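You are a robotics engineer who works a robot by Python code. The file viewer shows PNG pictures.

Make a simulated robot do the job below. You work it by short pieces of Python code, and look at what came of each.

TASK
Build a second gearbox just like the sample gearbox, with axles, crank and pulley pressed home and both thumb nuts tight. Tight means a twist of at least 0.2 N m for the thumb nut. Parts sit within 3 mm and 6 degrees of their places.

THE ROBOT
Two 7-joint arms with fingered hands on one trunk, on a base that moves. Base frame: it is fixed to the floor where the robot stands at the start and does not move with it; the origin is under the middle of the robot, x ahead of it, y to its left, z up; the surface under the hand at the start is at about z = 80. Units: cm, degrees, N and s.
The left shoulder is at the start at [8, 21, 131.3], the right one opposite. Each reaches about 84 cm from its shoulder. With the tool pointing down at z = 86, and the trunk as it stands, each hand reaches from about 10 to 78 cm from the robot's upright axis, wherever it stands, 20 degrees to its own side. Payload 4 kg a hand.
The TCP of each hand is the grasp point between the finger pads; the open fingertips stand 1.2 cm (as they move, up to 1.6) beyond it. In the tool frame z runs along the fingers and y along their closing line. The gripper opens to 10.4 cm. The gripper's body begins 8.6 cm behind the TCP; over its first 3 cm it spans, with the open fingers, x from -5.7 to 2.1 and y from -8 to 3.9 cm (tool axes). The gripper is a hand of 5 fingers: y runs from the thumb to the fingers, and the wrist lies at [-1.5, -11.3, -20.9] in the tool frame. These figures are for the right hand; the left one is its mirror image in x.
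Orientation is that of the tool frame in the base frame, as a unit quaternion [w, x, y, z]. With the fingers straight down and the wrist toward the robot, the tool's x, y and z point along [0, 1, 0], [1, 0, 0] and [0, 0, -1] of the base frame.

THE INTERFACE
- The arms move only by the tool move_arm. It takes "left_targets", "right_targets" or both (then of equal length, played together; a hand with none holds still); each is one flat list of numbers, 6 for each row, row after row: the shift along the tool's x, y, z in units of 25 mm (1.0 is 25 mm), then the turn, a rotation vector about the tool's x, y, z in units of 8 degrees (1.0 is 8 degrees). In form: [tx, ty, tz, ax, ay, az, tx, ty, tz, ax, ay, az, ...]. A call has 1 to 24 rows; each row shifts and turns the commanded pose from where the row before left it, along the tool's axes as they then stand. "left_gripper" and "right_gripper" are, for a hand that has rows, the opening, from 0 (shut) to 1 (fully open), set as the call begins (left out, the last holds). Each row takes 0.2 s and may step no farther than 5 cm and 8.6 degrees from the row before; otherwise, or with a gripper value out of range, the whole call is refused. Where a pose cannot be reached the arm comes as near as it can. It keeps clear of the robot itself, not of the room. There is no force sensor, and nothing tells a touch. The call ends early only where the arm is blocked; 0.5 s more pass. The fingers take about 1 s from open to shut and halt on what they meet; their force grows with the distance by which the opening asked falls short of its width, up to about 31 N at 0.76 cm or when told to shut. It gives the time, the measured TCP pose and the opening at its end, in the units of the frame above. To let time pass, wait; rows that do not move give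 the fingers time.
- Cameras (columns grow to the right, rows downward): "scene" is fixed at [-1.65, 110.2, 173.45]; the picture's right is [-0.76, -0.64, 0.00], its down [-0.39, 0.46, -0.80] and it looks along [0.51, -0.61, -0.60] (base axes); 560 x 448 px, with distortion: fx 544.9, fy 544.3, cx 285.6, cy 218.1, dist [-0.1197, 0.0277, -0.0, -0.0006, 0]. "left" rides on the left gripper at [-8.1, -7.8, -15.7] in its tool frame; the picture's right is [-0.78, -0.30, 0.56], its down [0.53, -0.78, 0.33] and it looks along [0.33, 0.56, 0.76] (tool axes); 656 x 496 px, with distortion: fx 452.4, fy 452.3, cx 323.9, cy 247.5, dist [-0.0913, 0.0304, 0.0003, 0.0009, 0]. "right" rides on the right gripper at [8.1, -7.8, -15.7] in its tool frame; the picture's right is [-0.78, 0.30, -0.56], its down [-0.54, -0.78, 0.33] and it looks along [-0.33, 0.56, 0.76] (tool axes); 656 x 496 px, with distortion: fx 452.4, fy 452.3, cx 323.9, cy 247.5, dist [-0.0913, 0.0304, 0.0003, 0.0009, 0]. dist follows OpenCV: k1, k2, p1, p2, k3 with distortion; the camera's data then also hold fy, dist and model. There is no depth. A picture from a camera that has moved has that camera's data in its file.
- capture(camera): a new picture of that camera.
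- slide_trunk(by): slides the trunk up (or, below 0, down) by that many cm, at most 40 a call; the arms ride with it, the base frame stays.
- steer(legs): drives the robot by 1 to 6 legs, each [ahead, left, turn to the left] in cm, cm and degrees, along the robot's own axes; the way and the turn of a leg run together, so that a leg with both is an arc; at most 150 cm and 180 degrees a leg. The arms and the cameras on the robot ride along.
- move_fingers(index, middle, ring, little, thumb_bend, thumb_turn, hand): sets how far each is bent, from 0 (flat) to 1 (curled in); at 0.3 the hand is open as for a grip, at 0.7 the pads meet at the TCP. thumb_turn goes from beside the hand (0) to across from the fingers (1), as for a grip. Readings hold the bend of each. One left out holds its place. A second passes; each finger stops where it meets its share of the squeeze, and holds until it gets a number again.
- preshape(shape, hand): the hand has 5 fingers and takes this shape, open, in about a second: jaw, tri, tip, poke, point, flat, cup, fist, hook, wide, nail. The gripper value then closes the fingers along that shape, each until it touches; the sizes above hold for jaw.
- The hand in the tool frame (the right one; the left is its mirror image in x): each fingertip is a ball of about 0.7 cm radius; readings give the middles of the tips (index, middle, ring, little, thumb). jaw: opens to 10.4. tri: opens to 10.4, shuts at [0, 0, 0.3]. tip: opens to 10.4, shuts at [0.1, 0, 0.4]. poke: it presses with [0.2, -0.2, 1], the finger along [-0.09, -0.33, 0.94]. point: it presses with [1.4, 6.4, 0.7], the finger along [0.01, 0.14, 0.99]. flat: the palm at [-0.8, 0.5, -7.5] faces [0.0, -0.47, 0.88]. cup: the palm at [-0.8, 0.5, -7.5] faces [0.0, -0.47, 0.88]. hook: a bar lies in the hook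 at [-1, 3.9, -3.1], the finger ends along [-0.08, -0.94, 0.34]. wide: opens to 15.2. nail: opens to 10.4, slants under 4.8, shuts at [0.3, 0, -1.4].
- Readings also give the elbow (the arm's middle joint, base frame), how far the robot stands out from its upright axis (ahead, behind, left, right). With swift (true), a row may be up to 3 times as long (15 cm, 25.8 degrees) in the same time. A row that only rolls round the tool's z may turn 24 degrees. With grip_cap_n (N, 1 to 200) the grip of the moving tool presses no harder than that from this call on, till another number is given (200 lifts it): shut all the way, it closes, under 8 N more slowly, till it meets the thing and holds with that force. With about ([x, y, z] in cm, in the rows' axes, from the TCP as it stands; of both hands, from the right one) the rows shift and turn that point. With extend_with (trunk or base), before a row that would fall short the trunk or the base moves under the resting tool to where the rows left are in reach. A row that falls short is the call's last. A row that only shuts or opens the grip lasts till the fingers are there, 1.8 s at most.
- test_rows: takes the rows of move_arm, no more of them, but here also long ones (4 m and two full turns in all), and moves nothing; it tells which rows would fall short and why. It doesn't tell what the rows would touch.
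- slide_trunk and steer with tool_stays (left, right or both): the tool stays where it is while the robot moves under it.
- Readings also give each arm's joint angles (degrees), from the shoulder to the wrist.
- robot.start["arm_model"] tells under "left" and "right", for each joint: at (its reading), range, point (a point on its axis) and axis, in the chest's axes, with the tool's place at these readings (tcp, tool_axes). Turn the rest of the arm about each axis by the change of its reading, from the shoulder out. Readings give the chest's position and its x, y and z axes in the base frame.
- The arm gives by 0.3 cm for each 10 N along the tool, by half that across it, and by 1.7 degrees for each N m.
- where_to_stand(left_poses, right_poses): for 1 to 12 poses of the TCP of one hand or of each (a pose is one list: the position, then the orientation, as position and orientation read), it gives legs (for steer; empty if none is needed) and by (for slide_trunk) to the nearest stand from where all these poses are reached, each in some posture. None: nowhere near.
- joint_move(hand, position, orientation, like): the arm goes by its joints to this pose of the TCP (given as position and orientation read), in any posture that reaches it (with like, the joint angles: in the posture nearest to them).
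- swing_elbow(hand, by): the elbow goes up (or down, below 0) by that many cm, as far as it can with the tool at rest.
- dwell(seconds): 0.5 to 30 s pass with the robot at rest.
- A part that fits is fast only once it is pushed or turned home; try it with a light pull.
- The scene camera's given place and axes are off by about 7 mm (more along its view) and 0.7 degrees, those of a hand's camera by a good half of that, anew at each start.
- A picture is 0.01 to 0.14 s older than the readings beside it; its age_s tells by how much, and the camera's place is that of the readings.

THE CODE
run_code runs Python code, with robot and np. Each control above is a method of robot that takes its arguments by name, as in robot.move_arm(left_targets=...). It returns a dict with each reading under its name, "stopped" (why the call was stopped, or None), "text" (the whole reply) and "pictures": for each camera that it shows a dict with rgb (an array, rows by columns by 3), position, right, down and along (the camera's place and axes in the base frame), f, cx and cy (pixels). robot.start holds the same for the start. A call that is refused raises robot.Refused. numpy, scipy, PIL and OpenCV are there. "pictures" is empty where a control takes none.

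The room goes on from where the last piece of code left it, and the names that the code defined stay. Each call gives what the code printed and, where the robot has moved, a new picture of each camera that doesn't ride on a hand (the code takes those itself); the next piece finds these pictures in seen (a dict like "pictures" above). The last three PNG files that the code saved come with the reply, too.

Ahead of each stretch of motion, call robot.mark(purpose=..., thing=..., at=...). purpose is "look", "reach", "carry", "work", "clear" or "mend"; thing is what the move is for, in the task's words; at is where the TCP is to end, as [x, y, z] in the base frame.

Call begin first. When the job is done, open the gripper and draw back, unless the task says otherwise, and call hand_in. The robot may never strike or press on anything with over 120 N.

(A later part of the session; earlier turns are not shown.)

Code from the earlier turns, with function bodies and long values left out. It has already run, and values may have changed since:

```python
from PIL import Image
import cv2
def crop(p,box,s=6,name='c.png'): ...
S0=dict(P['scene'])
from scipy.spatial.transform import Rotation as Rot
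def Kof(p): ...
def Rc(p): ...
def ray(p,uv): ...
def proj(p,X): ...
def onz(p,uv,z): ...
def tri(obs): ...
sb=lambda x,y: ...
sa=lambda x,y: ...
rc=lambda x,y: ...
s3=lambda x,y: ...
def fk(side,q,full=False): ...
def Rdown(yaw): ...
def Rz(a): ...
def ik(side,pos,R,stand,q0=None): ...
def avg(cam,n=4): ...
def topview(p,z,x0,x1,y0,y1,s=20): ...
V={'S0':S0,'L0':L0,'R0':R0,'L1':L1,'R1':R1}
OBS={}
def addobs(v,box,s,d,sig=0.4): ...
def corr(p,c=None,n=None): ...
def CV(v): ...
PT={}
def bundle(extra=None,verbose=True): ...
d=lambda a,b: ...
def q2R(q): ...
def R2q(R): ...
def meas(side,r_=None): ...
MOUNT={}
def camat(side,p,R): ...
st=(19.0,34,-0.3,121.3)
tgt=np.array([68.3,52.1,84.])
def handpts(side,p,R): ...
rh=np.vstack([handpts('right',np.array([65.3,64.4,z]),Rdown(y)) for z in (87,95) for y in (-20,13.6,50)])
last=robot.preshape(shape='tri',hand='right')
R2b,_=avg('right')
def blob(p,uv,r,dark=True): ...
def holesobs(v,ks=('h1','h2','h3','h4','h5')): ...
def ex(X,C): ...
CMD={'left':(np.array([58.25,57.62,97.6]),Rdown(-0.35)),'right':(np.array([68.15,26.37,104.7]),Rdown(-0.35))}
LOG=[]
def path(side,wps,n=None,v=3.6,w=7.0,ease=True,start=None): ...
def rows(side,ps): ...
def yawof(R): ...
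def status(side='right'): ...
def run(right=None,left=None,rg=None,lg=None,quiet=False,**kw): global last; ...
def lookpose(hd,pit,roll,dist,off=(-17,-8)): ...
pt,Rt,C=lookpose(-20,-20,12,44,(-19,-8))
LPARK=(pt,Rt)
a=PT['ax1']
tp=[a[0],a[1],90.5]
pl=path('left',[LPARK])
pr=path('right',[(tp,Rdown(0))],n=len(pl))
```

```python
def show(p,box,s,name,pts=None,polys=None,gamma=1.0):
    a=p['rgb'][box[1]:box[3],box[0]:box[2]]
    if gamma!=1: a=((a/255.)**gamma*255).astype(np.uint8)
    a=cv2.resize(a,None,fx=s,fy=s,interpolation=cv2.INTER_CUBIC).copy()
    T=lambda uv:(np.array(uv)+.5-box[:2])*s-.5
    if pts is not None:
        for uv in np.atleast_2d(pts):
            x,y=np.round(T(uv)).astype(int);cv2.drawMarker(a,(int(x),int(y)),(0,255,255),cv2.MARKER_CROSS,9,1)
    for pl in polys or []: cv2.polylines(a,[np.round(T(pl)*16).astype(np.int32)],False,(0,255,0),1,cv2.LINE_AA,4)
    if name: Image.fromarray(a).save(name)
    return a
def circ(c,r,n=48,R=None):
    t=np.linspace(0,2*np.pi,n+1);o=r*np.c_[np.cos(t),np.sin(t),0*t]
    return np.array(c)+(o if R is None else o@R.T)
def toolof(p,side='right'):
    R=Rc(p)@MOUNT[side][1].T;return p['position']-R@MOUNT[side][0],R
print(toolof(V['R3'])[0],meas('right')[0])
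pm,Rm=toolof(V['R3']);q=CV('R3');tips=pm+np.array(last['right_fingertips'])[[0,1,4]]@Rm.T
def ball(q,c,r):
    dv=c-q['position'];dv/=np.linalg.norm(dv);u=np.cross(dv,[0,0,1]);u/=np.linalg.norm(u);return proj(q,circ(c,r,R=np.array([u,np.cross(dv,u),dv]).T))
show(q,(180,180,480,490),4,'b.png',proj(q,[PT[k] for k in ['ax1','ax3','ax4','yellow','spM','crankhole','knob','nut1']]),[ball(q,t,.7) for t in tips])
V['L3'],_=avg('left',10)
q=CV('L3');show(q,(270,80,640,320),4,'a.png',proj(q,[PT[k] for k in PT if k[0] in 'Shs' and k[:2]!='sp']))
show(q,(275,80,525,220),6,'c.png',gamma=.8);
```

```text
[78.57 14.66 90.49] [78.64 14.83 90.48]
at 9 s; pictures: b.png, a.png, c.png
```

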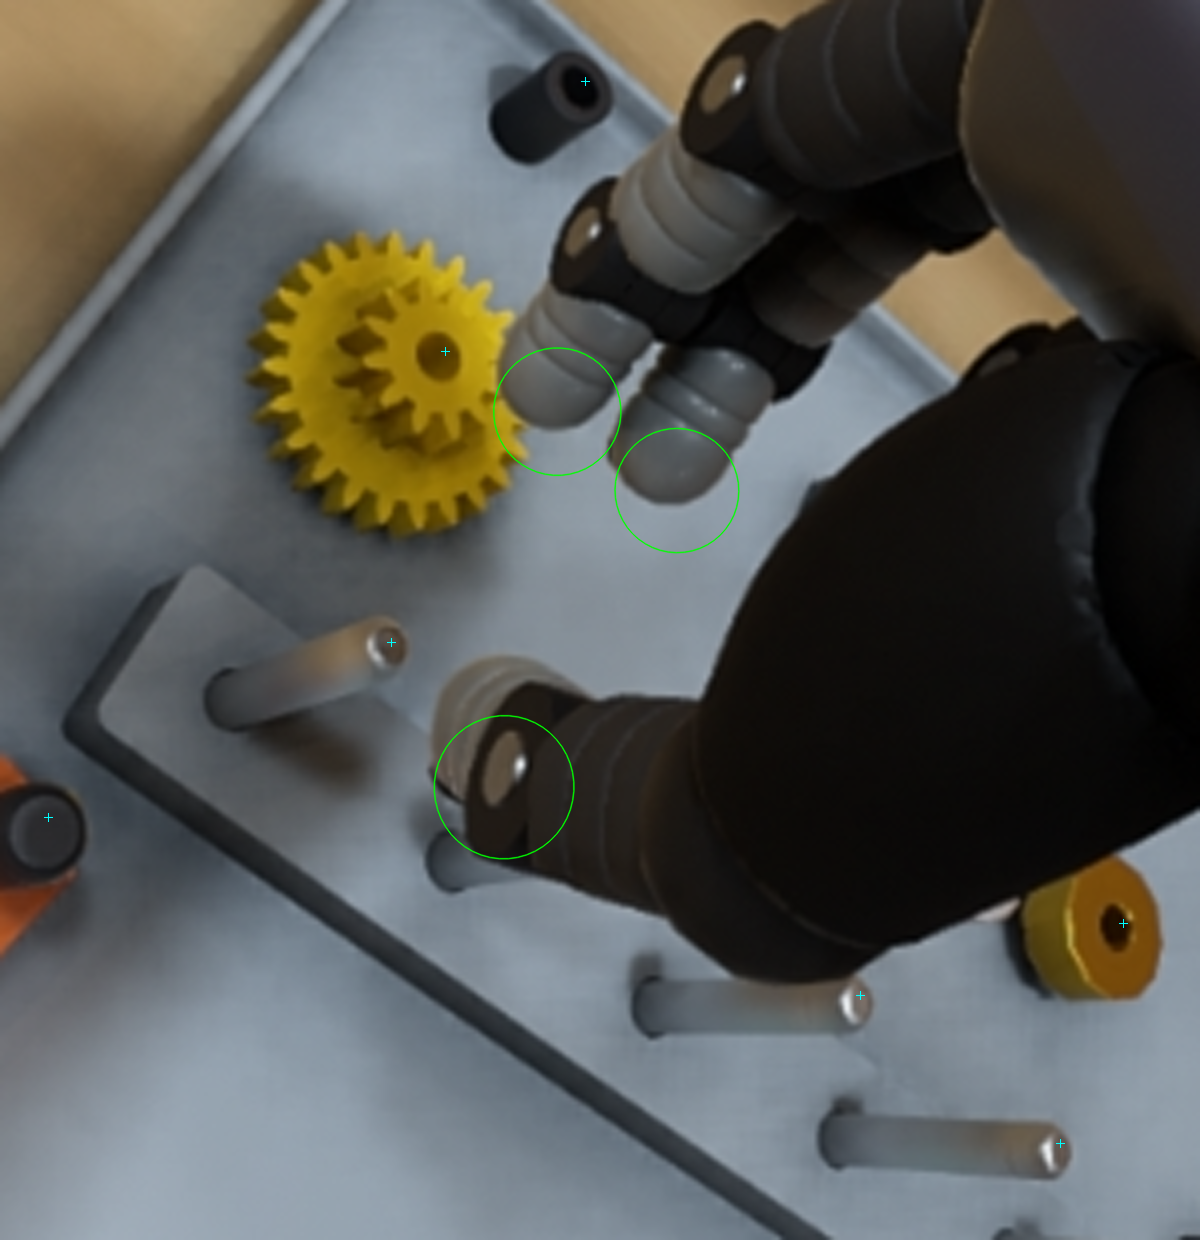

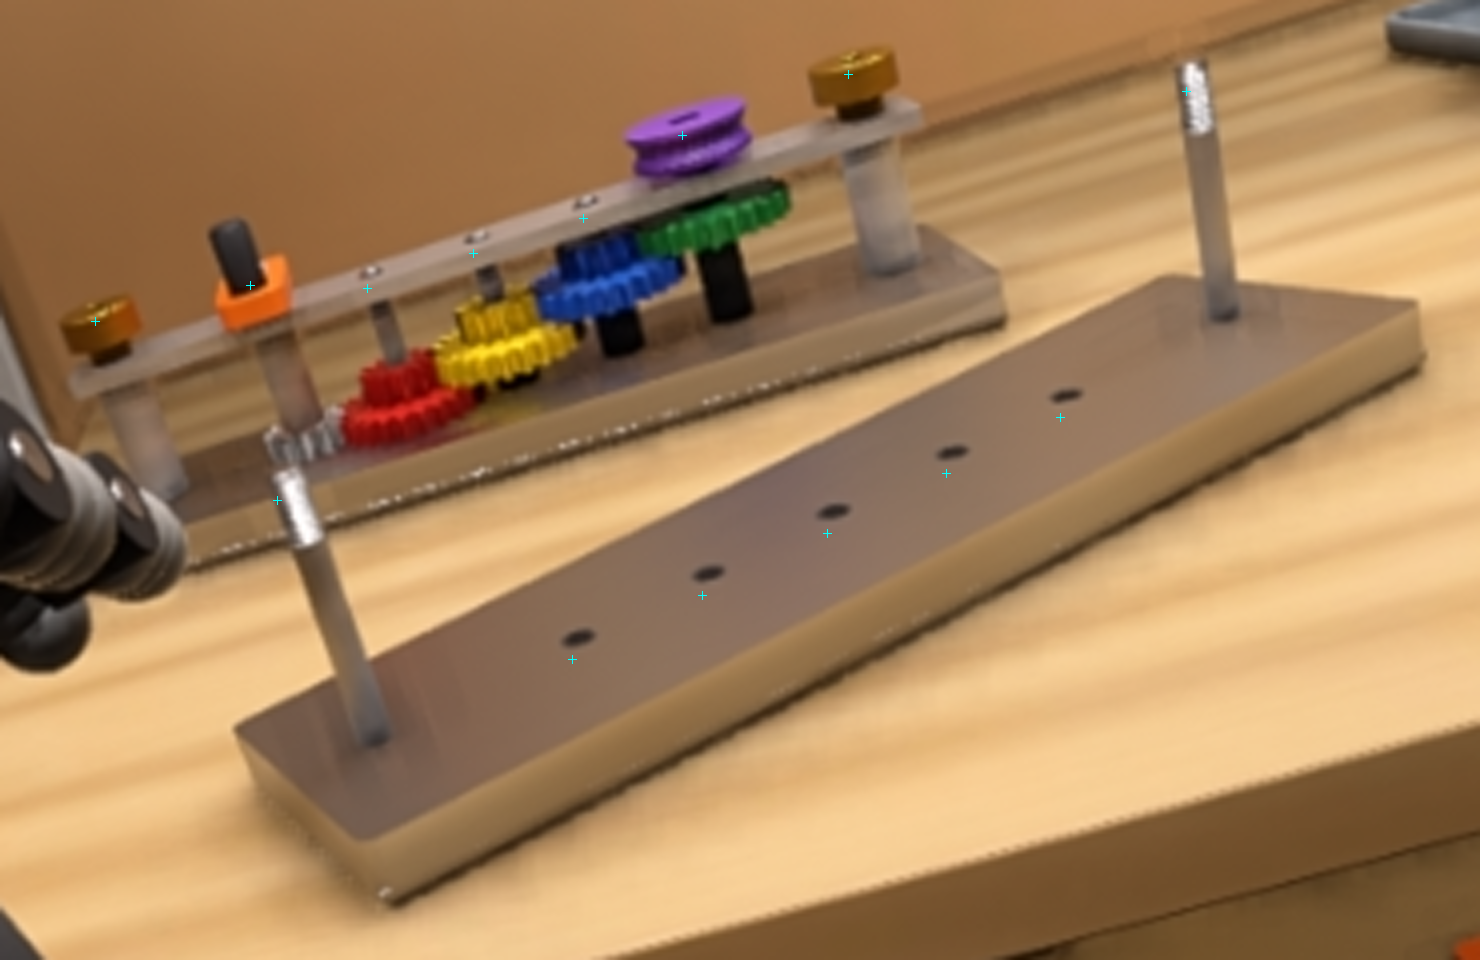

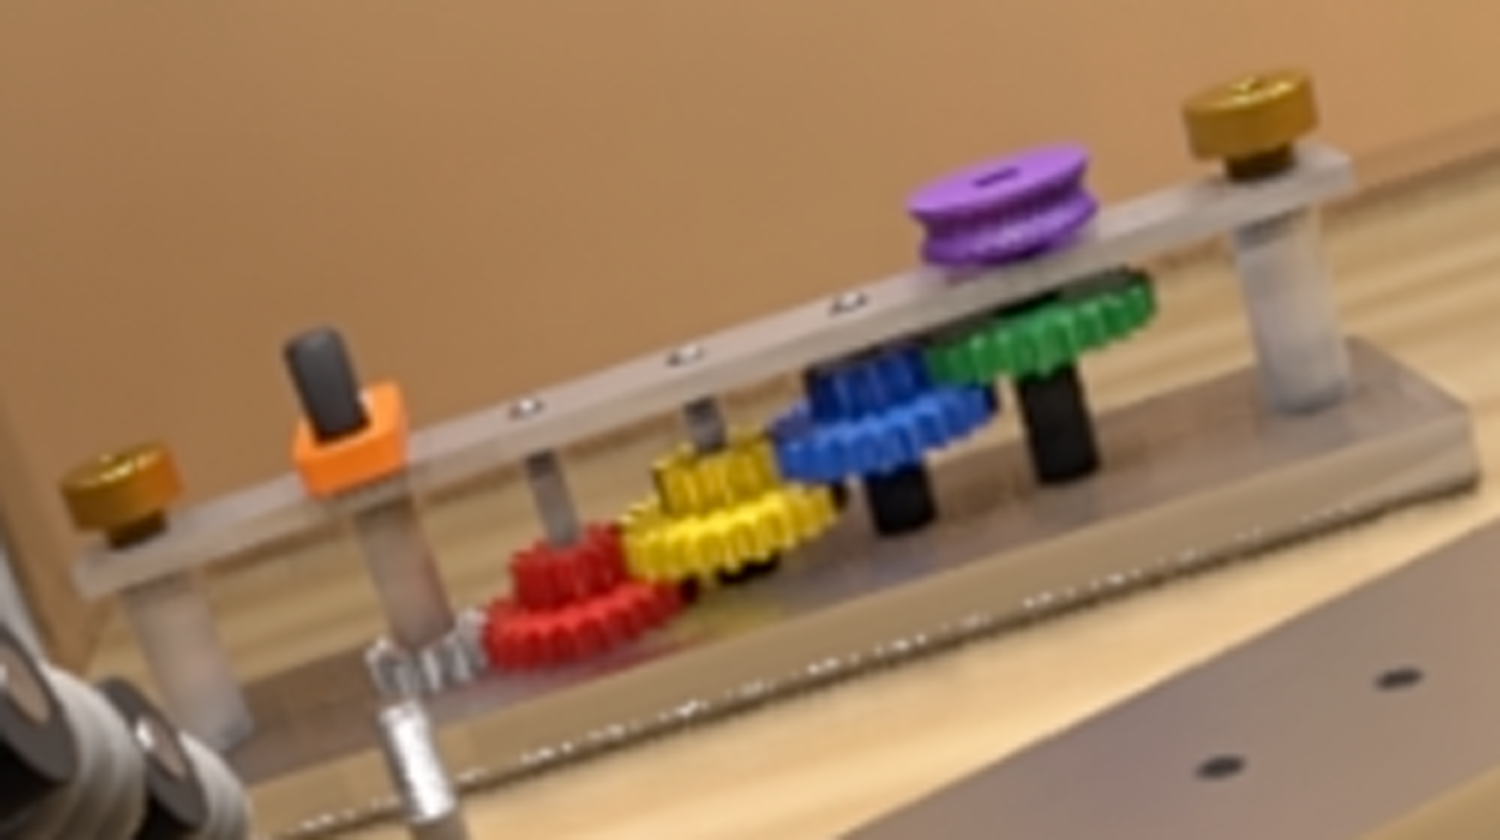

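```python
addobs('R3',(180,180),4,{'ax1':(388,648),'ax3':(856,1003),'ax4':(1056,1152),'yellow':(438,356),'spM':(578,87),'knob':(45,832),'nut1':(1116,927)},.4)
addobs('R3',(0,0),2,{'crankhole':(280,860)},.5)
addobs('L3',(270,80),4,{'h1':(578,638),'h2':(708,573),'h3':(833,511),'h4':(952,452),'h5':(1066,395)},.2)
addobs('L3',(270,80),4,{'Sax2':(370,272),'Sax3':(477,237),'Sax4':(586,202),'Spul':(684,118),'SnutR':(851,57),'SnutL':(97,303),'s2':(1190,63),'s1':(287,470)},.5)
FT=[(np.array([0.89,2.01,0.32]),(557,368)),(np.array([-0.84,1.99,0.31]),(668,443)),(np.array([-0.02,-2.01,0.36]),(505,730))]
def toolcam(side='right',c=None):
    q=camat(side,np.zeros(3),np.eye(3));return corr(q,c)
def ex2(X,C):
    o=ex(X,C);q=toolcam('right',C['right'])
    for (t,uv),sg in zip(FT,(1.5,1.5,3)): o+=list((proj(q,t)[0]-((np.array(uv)+.5)/4-.5+180))/sg)
    return o
bundle(ex2)
print(proj(toolcam(),[f[0] for f in FT]),[(np.array(f[1])+.5)/4-.5+180 for f in FT])
```

```text
scene [-0.01 -0.5  -1.14 -0.79  0.26 -0.14] +- [0.32 0.36 0.29 0.14 0.13 0.13]
left [ 0.05  0.17 -0.78  0.1   0.41 -0.31] +- [0.12 0.12 0.12 0.13 0.12 0.11]
right [-0.05  0.43 -0.32 -0.13 -0.33  0.08] +- [0.06 0.06 0.15 0.12 0.13 0.11]
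L0 [-0.    0.03 -0.01  0.03 -0.06  0.07] rms 0.46 max 1.0 ax1
L1 [ 0.02 -0.03  0.02  0.03  0.06 -0.1 ] rms 0.2 max 0.4 Spul
L2 [ 0.02 -0.01 -0.02 -0.01  0.11 -0.03] rms 0.34 max 0.8 Spul
L3 [-0.04  0.02  0.   -0.04 -0.06  0.02] rms 0.33 max 0.9 s1
R0 [ 0.01 -0.04  0.02  0.07  0.02  0.03] rms 0.25 max 0.6 green
R1 [ 0.01  0.03 -0.03 -0.07 -0.04 -0.04] rms 0.52 max 1.0 spM
R2 [-0.03  0.    0.01  0.   -0.09  0.  ] rms 0.27 max 0.6 SnutR
R3 [ 0.01 -0.01 -0.    0.02  0.09  0.01] rms 0.17 max 0.3 yellow
S0 [-0. -0. -0. -0.  0. -0.] rms 0.28 max 0.8 s1
Sax2 [86.62 58.19 86.67] [0.13 0.1  0.13]
Sax3 [86.01 54.67 86.67] [0.13 0.1  0.13]
Sax4 [85.38 51.12 86.67] [0.12 0.1  0.13]
Scr [87.29 61.72 87.94] [0.17 0.11 0.16]
SnutL [88.24 66.86 88.48] [0.15 0.11 0.13]
SnutR [83.84 42.34 88.47] [0.11 0.09 0.13]
Spul [84.77 47.58 88.23] [0.12 0.09 0.13]
ax1 [78.19 14.66 86.53] [0.1  0.08 0.14]
ax2 [77.68 10.49 86.53] [0.11 0.09 0.14]
ax3 [77.09  6.33 86.54] [0.1  0.09 0.14]
ax4 [76.53  2.16 86.54] [0.1  0.1  0.14]
ax5 [76.   -1.96 86.53] [0.11 0.1  0.14]
blue [58.74 -0.94 82.18] [0.1  0.1  0.16]
crankhole [72.54 17.59 81.14] [0.1  0.09 0.15]
green [65.75  9.4  83.65] [0.13 0.09 0.19]
h1 [65.86 58.94 81.62] [0.1  0.09 0.11]
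h2 [66.7  55.44 81.62] [0.1  0.09 0.11]
h3 [67.54 51.94 81.62] [0.1  0.09 0.11]
h4 [68.37 48.44 81.62] [0.09 0.09 0.11]
h5 [69.21 44.94 81.62] [0.09 0.09 0.11]
knob [75.14 16.66 83.06] [0.1  0.09 0.17]
nut1 [82.32 -3.06 82.05] [0.12 0.11 0.17]
nut2 [ 85.54 -17.79  82.06] [0.15 0.13 0.17]
plateh [ 58.53 -19.71  80.9 ] [0.16 0.18 0.32]
post1 [80.77  2.85 84.65] [0.16 0.1  0.19]
post2 [ 85.63 -11.67  84.65] [0.18 0.13 0.19]
pulley [55.77 -7.08 81.4 ] [0.12 0.12 0.25]
red [58.58 13.16 82.19] [0.1  0.09 0.16]
s1 [64.63 64.09 88.11] [0.11 0.1  0.11]
s2 [70.44 39.79 88.11] [0.09 0.09 0.11]
spM [91.01 13.62 82.26] [0.15 0.1  0.17]
spS [77.53 -8.47 81.28] [0.13 0.12 0.18]
white [52.19  7.   86.59] [0.1  0.09 0.18]
yellow [84.68 14.   82.18] [0.12 0.09 0.16]
[[318.1  271.68]
 [347.31 291.22]
 [305.04 362.21]] [array([318.88, 271.62]), array([346.62, 290.38]), array([305.88, 362.12])]
at 9 s; pictures: none, as the robot has not moved
```

```python
def shiftcmd(side,d): CMD[side]=(CMD[side][0]+np.array(d),CMD[side][1])
shiftcmd('right',[-.24,-.02,0])
def go(p,yaw=None,R=None,via=(),n=None,g=None,v=3.6,w=7.0,hold=0,quiet=False,side='right',ease=True,**kw):
    R=R if R is not None else (CMD[side][1] if yaw is None else Rdown(yaw))
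    wps=[(a[0],Rdown(a[1]) if np.isscalar(a[1]) else a[1]) for a in via]+[(p,R)]
    ps=path(side,wps,n=n,v=v,w=w,ease=ease);ps=ps+[ps[-1]]*hold
    return run(**{side:ps,side[0]+'g':g},quiet=quiet,**kw)
def grip(g,cap=None,side='right',n=1,**kw):
    if cap is not None: kw['grip_cap_n']=cap
    return run(**{side:[CMD[side]]*n,side[0]+'g':g},**kw)
def snap(side='right',n=4,name=None):
    p,_=avg(side,n)
    if name: V[name]=p
    return corr(p)
a=PT['ax1'];tp=[a[0]-.22,a[1],85.8]
robot.mark(purpose='reach',thing='axle',at=tp)
go(tp,0,v=1.6)
q=snap(name='R4');print(toolof(V['R4'])[0])
pm,Rm=toolof(V['R4']);tips=pm+np.array(last['right_fingertips'])[[0,1,4]]@Rm.T
show(q,(200,220,440,440),5,'b.png',proj(q,[PT[k] for k in ['ax1','ax3','ax4','yellow','spM','crankhole','knob','nut1']]),[ball(q,t,.7) for t in tips],gamma=.8);
```

```text
r t=9.7 cmd [77.97 14.66 85.8 ] yaw -0.0 err [ 0.11 -0.06  0.13] rot [-0.1  0.2  0.3] gap 2.85 tips [[0.89, 2.01, 0.32], [-0.84, 1.99, 0.31], [-0.02, -2.01, 0.36]] 
[78.03 14.63 85.89]
at 10 s; pictures: scene, b.png
```

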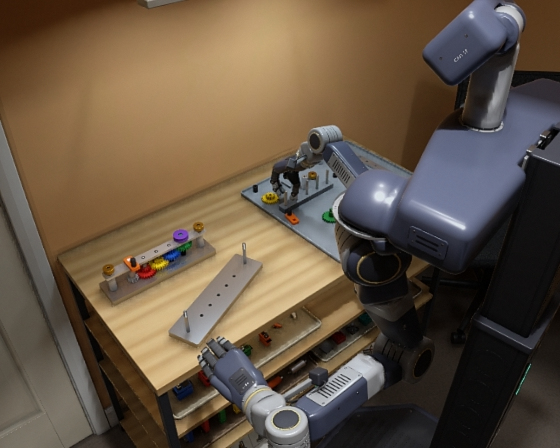

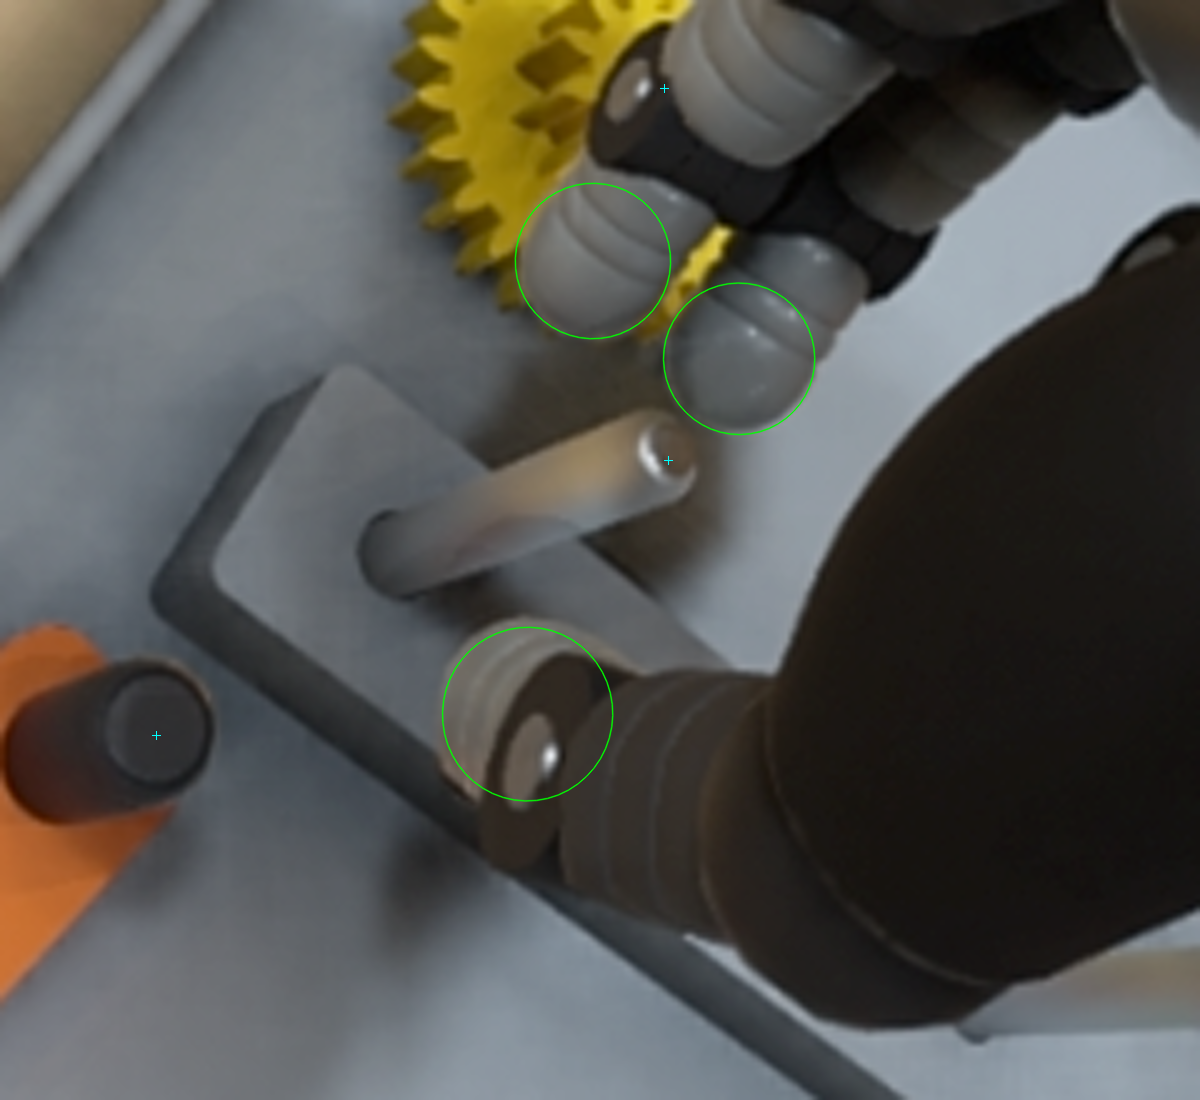

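```python
addobs('R4',(200,220),5,{'ax1':(667,455),'knob':(157,729)},.4)
grip(0)
q=snap(name='R5');print(toolof(V['R5'])[0],last['right_bend'])
pm,Rm=toolof(V['R5']);tips=pm+np.array(last['right_fingertips'])[[0,1,4]]@Rm.T
show(q,(200,220,440,440),5,'b.png',proj(q,[PT[k] for k in ['ax1','knob']]),[ball(q,t,.7) for t in tips],gamma=.8);
```

```text
r t=11.8 cmd [77.97 14.66 85.8 ] yaw -0.0 err [ 0.07  0.08 -0.02] rot [0.  0.3 0.3] gap 0.08 tips [[0.88, 0.72, 0.47], [-0.86, -0.05, 0.1], [-0.12, -0.38, 0.09]] 
[77.99 14.69 85.88] [0.7, 0.73, 0.98, 0.99, 0.69, 1.0]
at 12 s; pictures: scene, b.png
```

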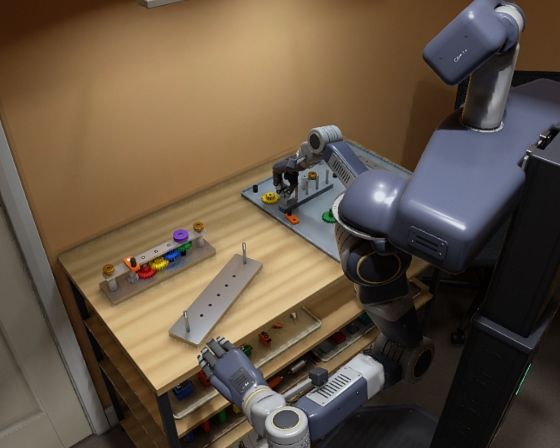

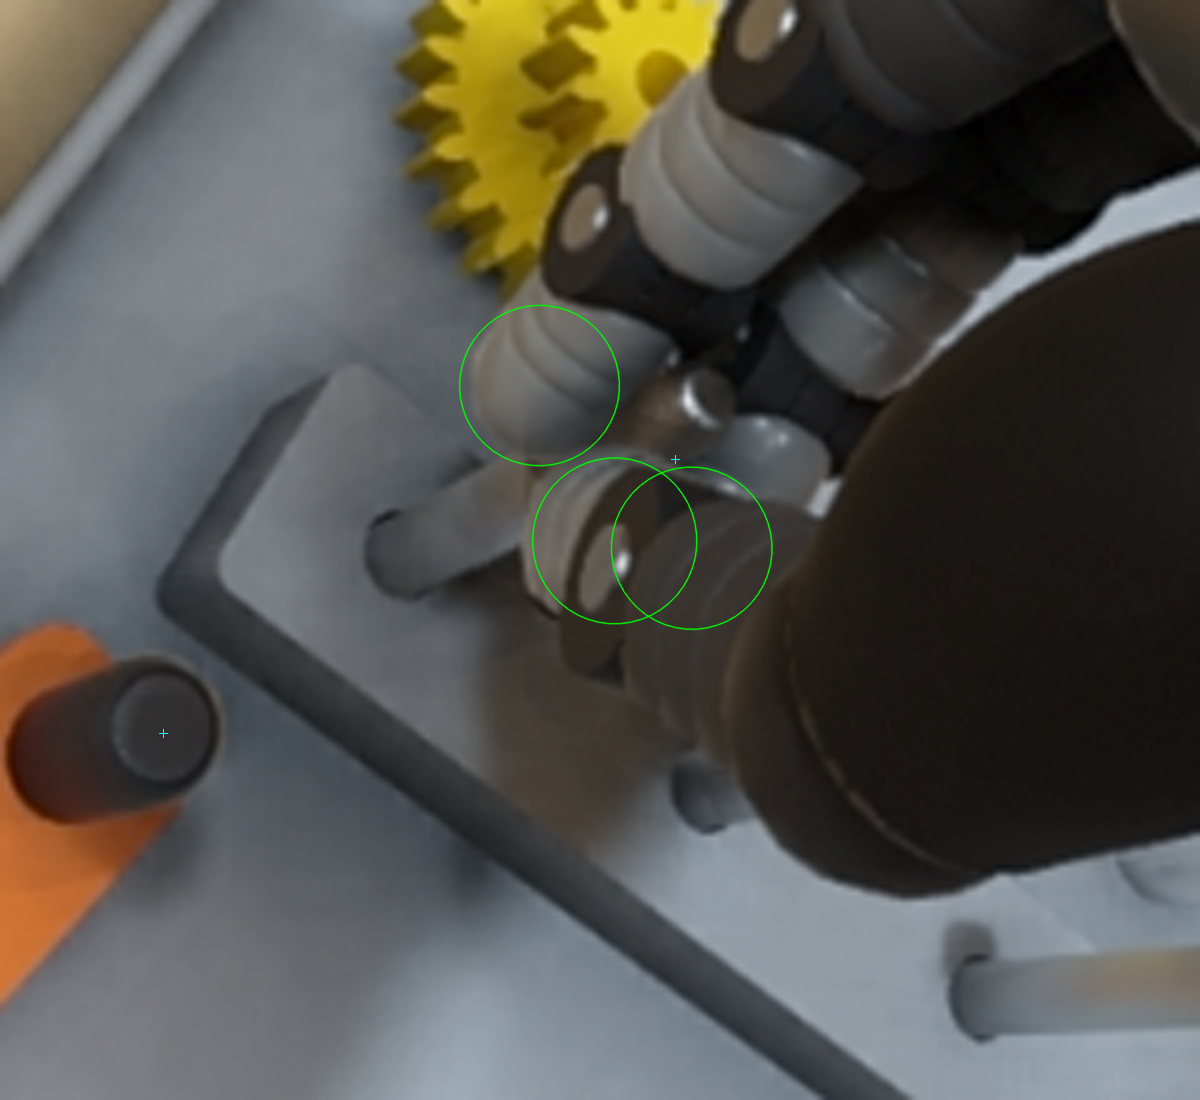

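```python
robot.mark(purpose='mend',thing='axle',at=[a[0],a[1],88.4])
grip(.2)
go([a[0],a[1]-.1,88.4],0,v=1.4)
last=robot.preshape(shape='tip',hand='right');print(last['right_fingertips'],last['right_bend'])
robot.mark(purpose='reach',thing='axle',at=[a[0],a[1]-.1,85.8])
go([a[0],a[1]-.1,85.8],0,g=.2,n=5);print(last['right_fingertips'],last['right_bend'])
def tipview(name=None,box=(200,220,440,440),s=5,pts=(),polys=(),fn='b.png'):
    global q,pm,Rm,raw
    raw,_=avg('right');q=corr(raw)
    if name: V[name]=raw
    pm,Rm=toolof(raw);tips=pm+np.array(last['right_fingertips'])[[0,1,4]]@Rm.T
    show(q,box,s,fn,proj(q,pts) if len(pts) else None,[ball(q,t,.7) for t in tips]+[proj(q,x) for x in polys],gamma=.8)
tipview('R6',pts=[PT['ax1'],PT['knob']]);print(pm)
```

```text
r t=13.0 cmd [77.97 14.66 85.8 ] yaw -0.0 err [ 0.13 -0.15  0.04] rot [-0.1  0.2  0.3] gap 2.22 tips [[0.93, 1.81, 0.42], [-0.75, 1.79, 0.43], [0.0, -1.83, 0.26]] 
r t=13.8 cmd [78.19 14.56 88.4 ] yaw -0.0 err [ 0.13 -0.04  0.18] rot [-0.1  0.2  0.3] gap 2.22 tips [[1.02, 1.68, 0.37], [-0.75, 1.79, 0.43], [0.0, -1.83, 0.26]] 
[[0.21, 5.79, 0.23], [-0.83, -0.37, -4.27], [-2.42, -0.7, -5.58], [-3.56, -0.88, -6.1], [0.06, -5.9, 0.24]] [0.31, 0.91, 0.95, 0.96, 0.33, 0.98]
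r t=16.2 cmd [78.19 14.56 85.8 ] yaw -0.0 err [ 0.27 -0.21  0.05] rot [-0.1  0.2  0.3] gap 2.3 tips [[0.06, 1.24, 0.29], [-0.9, -0.47, -4.68], [0.07, -1.8, 0.2]] 
[[0.06, 1.24, 0.29], [-0.9, -0.47, -4.68], [-2.42, -0.7, -5.58], [-3.56, -0.88, -6.1], [0.07, -1.8, 0.2]] [0.66, 0.93, 0.95, 0.96, 0.61, 1.0]
[78.43 14.42 85.71]
at 16 s; pictures: scene, b.png
```

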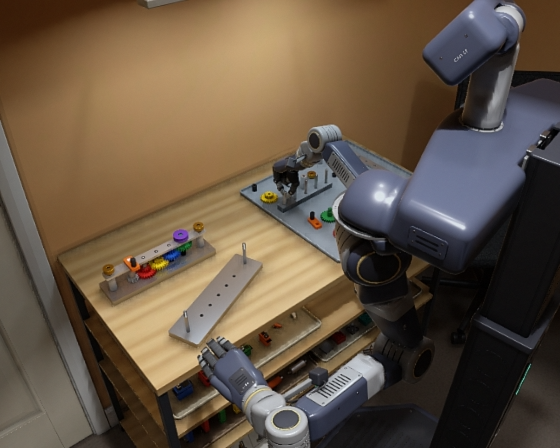

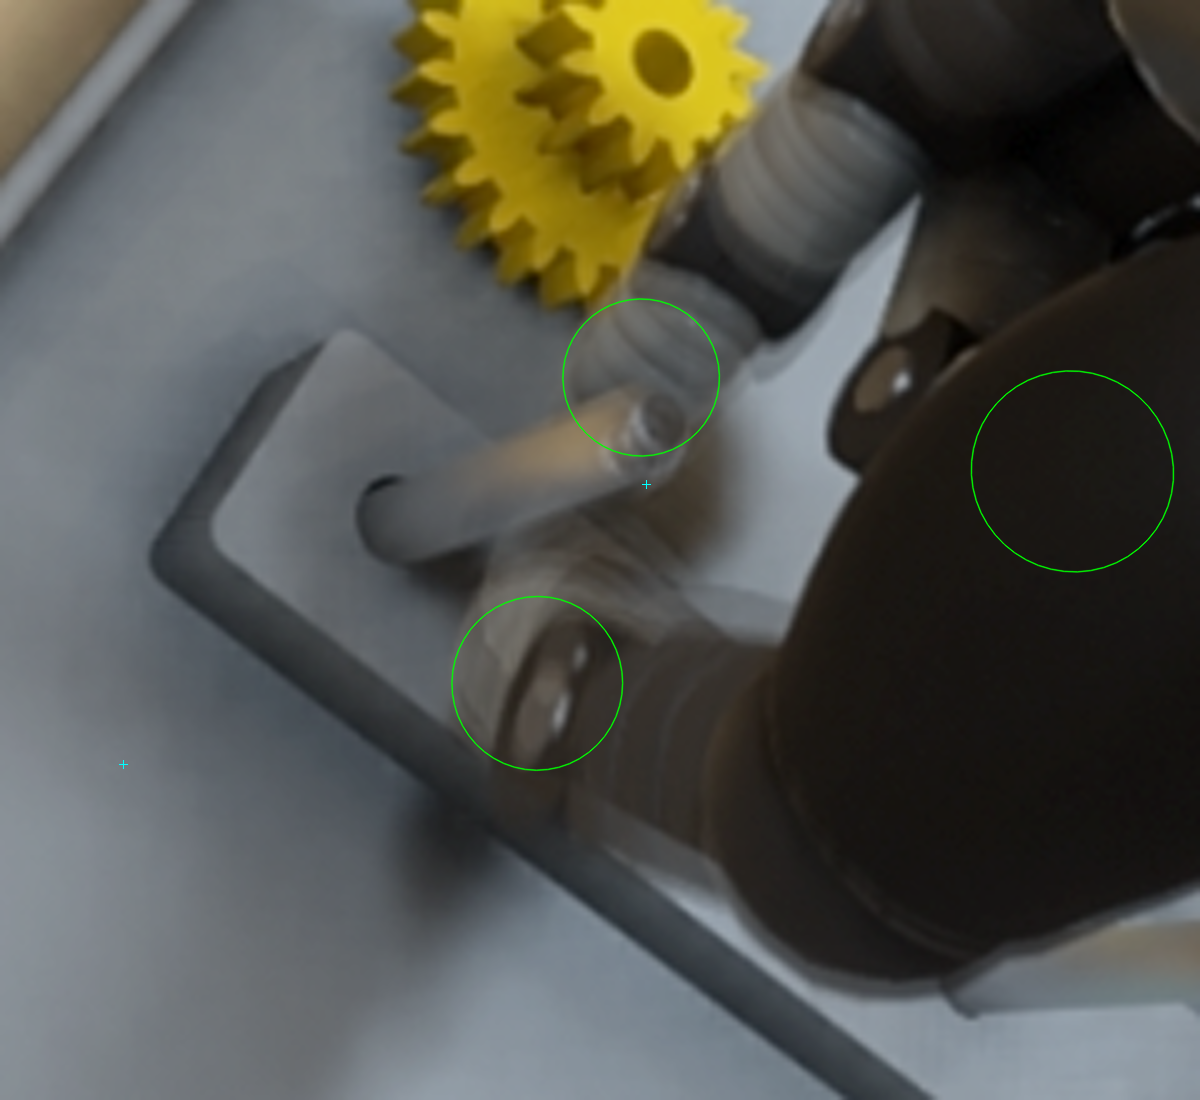

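```python
S2,_=avg('scene',6);raw,_=avg('right');print(toolof(raw)[0])
A=show(S0,(235,140,375,260),6,None);B=show(S2,(235,140,375,260),6,None)
Image.fromarray(np.hstack([A,B])).save('a.png')
q=corr(raw)
show(q,(0,0,656,496),2,'b.png',proj(q,[PT[k] for k in ['ax1','ax2','ax3','ax4','yellow','spM','crankhole','knob','nut1']]),gamma=.8)
Lx,_=avg('left');A=show(V['L3'],(560,40,656,140),7,None);B=show(Lx,(560,40,656,140),7,None);Image.fromarray(np.hstack([A,B])).save('c.png')
```

```text
[78.44 14.41 85.7 ]
at 16 s; pictures: a.png, b.png, c.png
```

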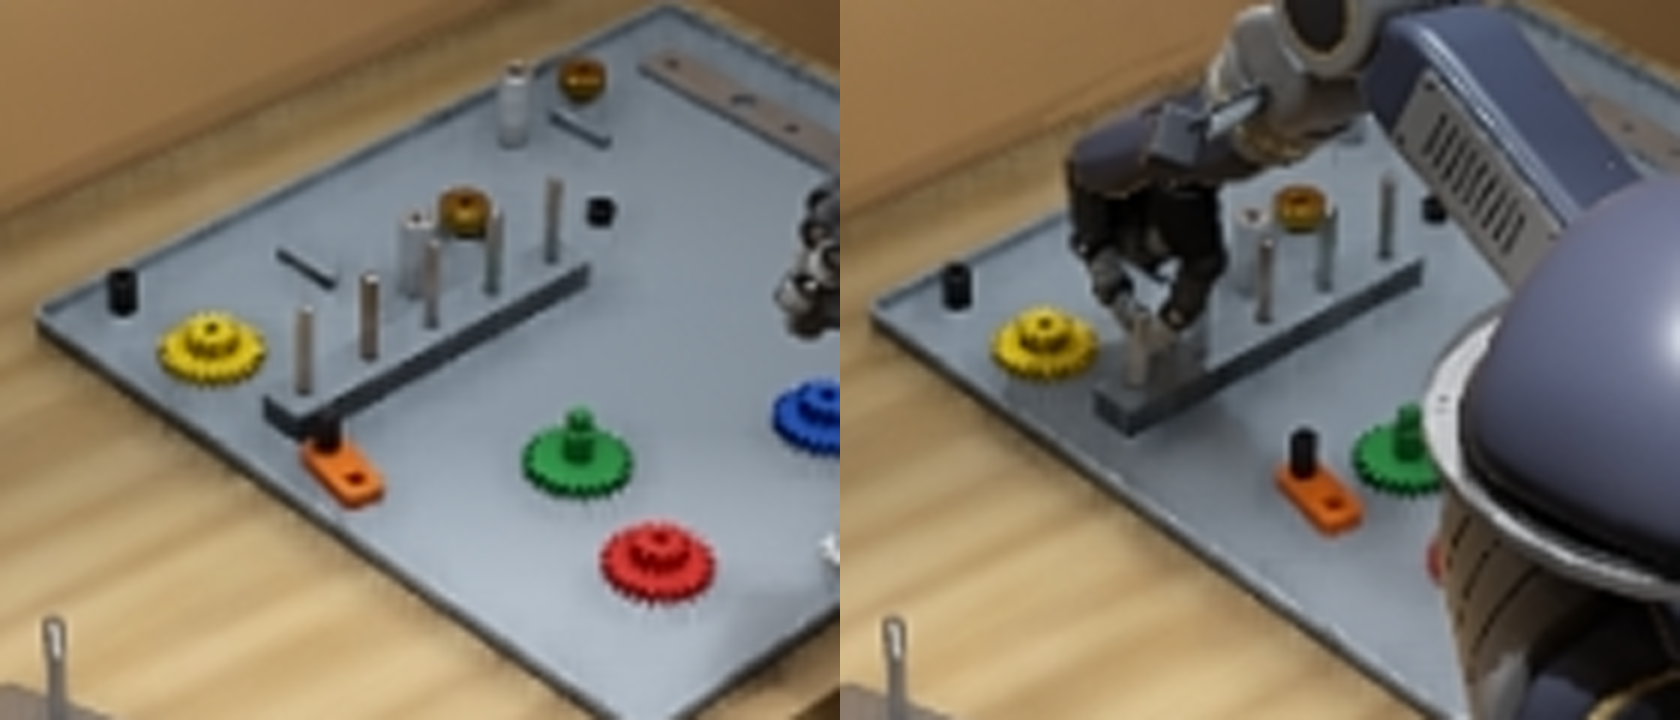

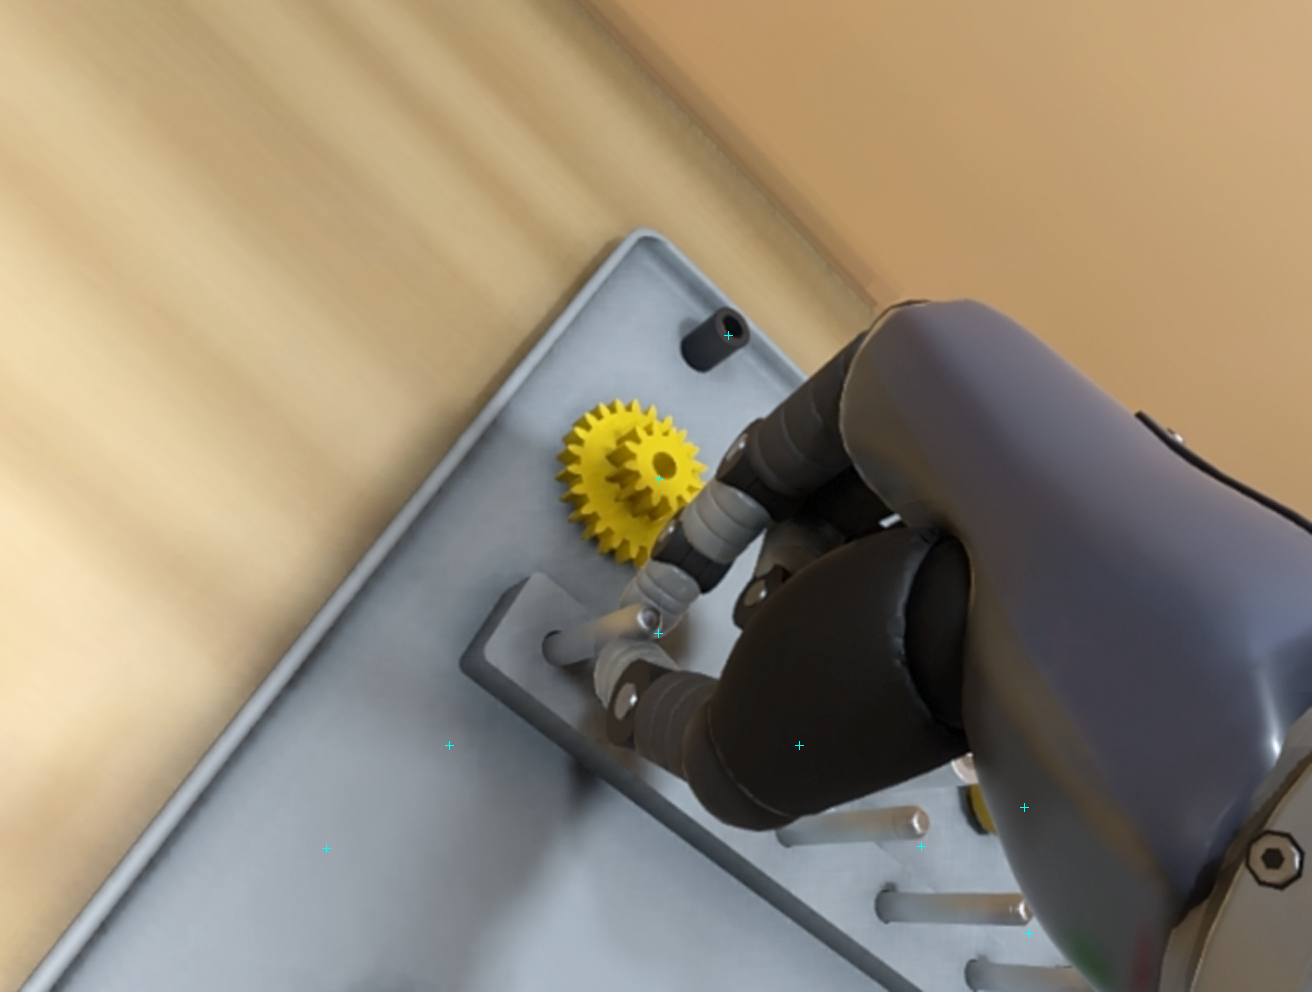

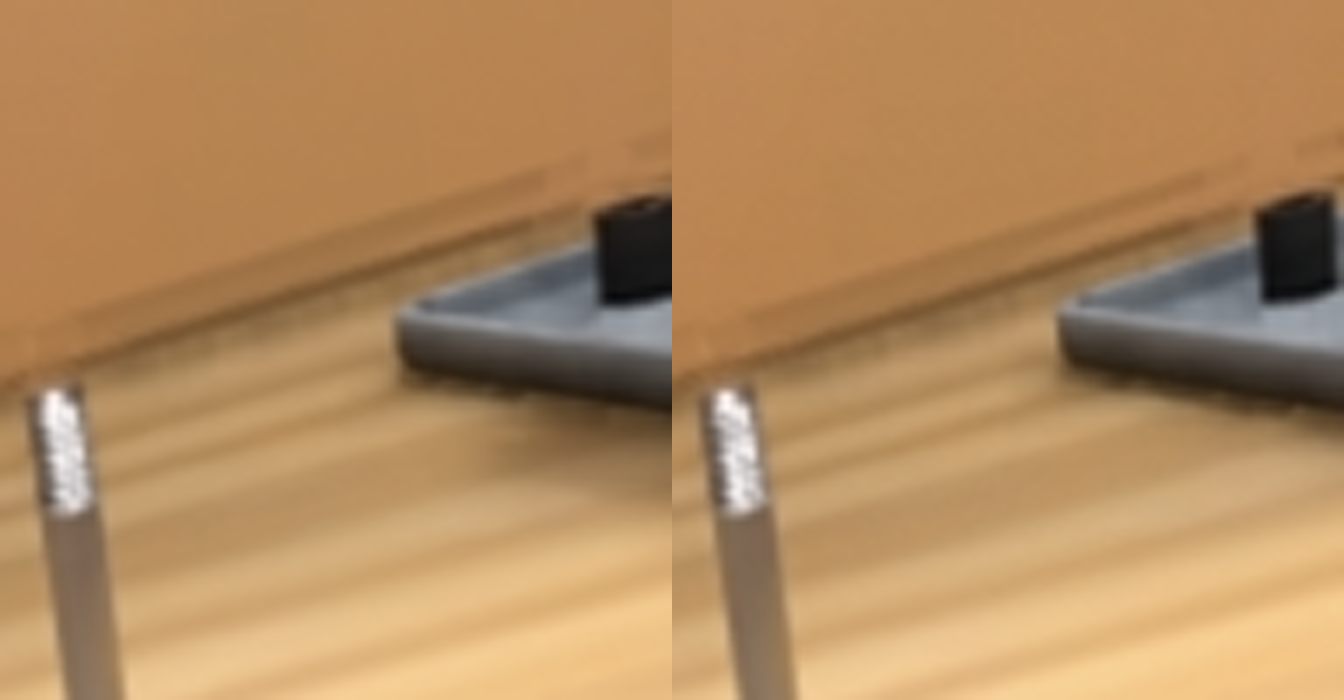

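```python
last=robot.dwell(seconds=.5);status();print(last['right_bend'])
tipview('R6',box=(250,260,390,400),s=8);print(pm)
def totool(uv,z):
    return onz_tool(uv,z)
def onz_tool(uv,z): return onz(toolcam(),uv,z)
def pk(box,s,x,y): return np.array([(x+.5)/s-.5+box[0],(y+.5)/s-.5+box[1]])
```

```text
r t=17.0 cmd [78.19 14.56 85.8 ] yaw -0.0 err [ 0.26 -0.22  0.06] rot [-0.1  0.2  0.3] gap 2.19 tips [[-0.06, 1.79, 0.41], [-0.9, -0.47, -4.68], [0.01, -1.9, 0.38]] 
[0.61, 0.93, 0.95, 0.96, 0.62, 1.0]
[78.4  14.42 85.73]
at 17 s; pictures: scene, b.png
```

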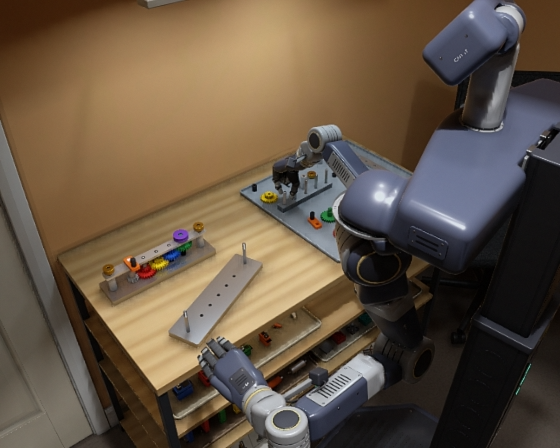

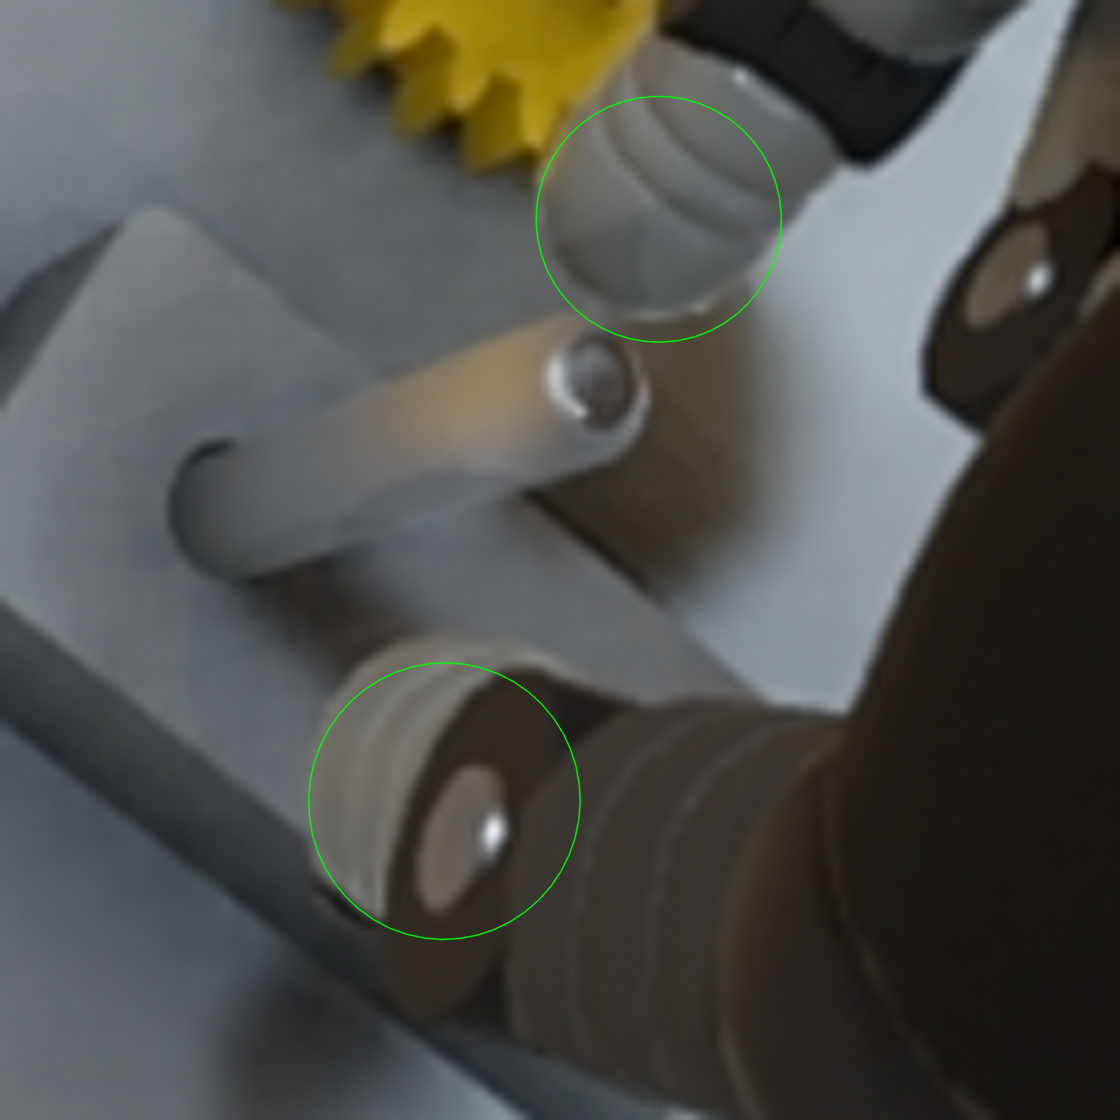

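```python
B_=(250,260)
t=onz_tool(pk(B_,8,597,382),pm[2]-86.53);print('top tool',t,'world',pm+Rm@t)
for zz in (82.0,82.2): t2=onz_tool(pk(B_,8,234,508),pm[2]-zz);print('hole',t2,pm+Rm@t2)
print('old hole',onz(CV('R4'),pk((200,220),5,398,555),82.1), 'old top',onz(CV('R4'),pk((200,220),5,667,455),86.53))
show(q,(370,370,560,496),7,'b.png',gamma=.8);
```

```text
top tool [ 0.56  0.01 -0.8 ] world [78.41 14.98 86.53]
hole [0.38 0.41 3.73] [78.79 14.81 82.  ]
hole [0.46 0.32 3.53] [78.7  14.88 82.2 ]
old hole [78.11 14.83 82.1 ] old top [78.22 14.68 86.53]
at 17 s; pictures: b.png
```

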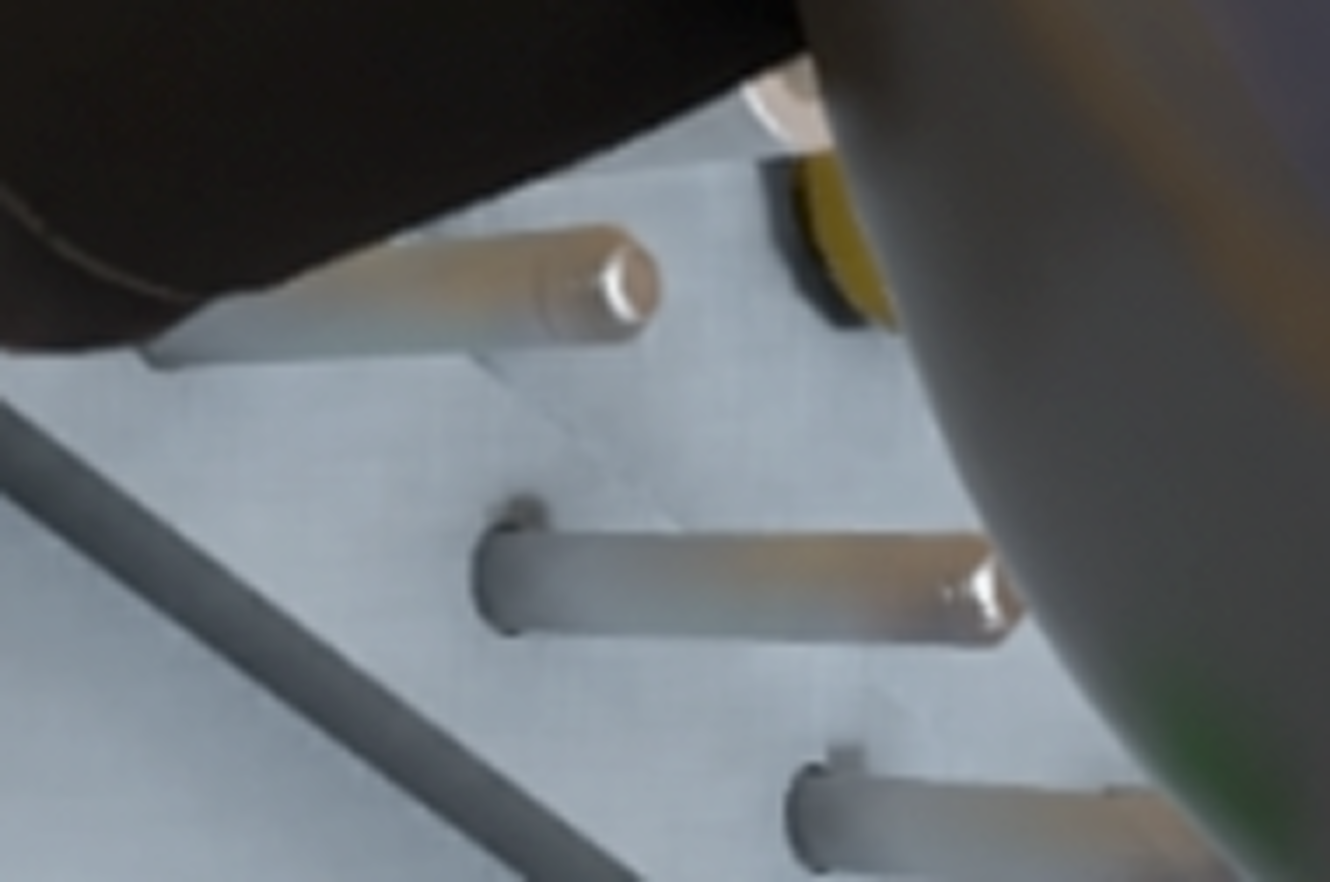

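```python
shiftcmd('right',[.2,-.15,0])
tp=CMD['right'][0]+[.3,.48,0]
robot.mark(purpose='reach',thing='axle',at=tp.tolist())
go(tp,0);grip(0,cap=20)
tipview('R7',box=(250,260,390,400),s=8);print(pm,last['right_bend'])
```

```text
r t=17.7 cmd [78.69 14.89 85.8 ] yaw -0.0 err [-0.01  0.21 -0.02] rot [-0.1  0.2  0.3] gap 2.1 tips [[-0.06, 1.79, 0.41], [-0.9, -0.47, -4.68], [0.01, -1.9, 0.38]] 
r t=19.2 cmd [78.69 14.89 85.8 ] yaw -0.0 err [-0.02  0.05  0.05] rot [-0.1  0.2  0.3] gap 0.2 tips [[0.19, 0.58, 0.41], [-0.84, -0.3, -5.23], [-0.04, -1.12, 0.3]] 
[78.64 14.98 85.82] [0.7, 0.96, 0.98, 0.99, 0.67, 1.0]
at 19 s; pictures: scene, b.png
```

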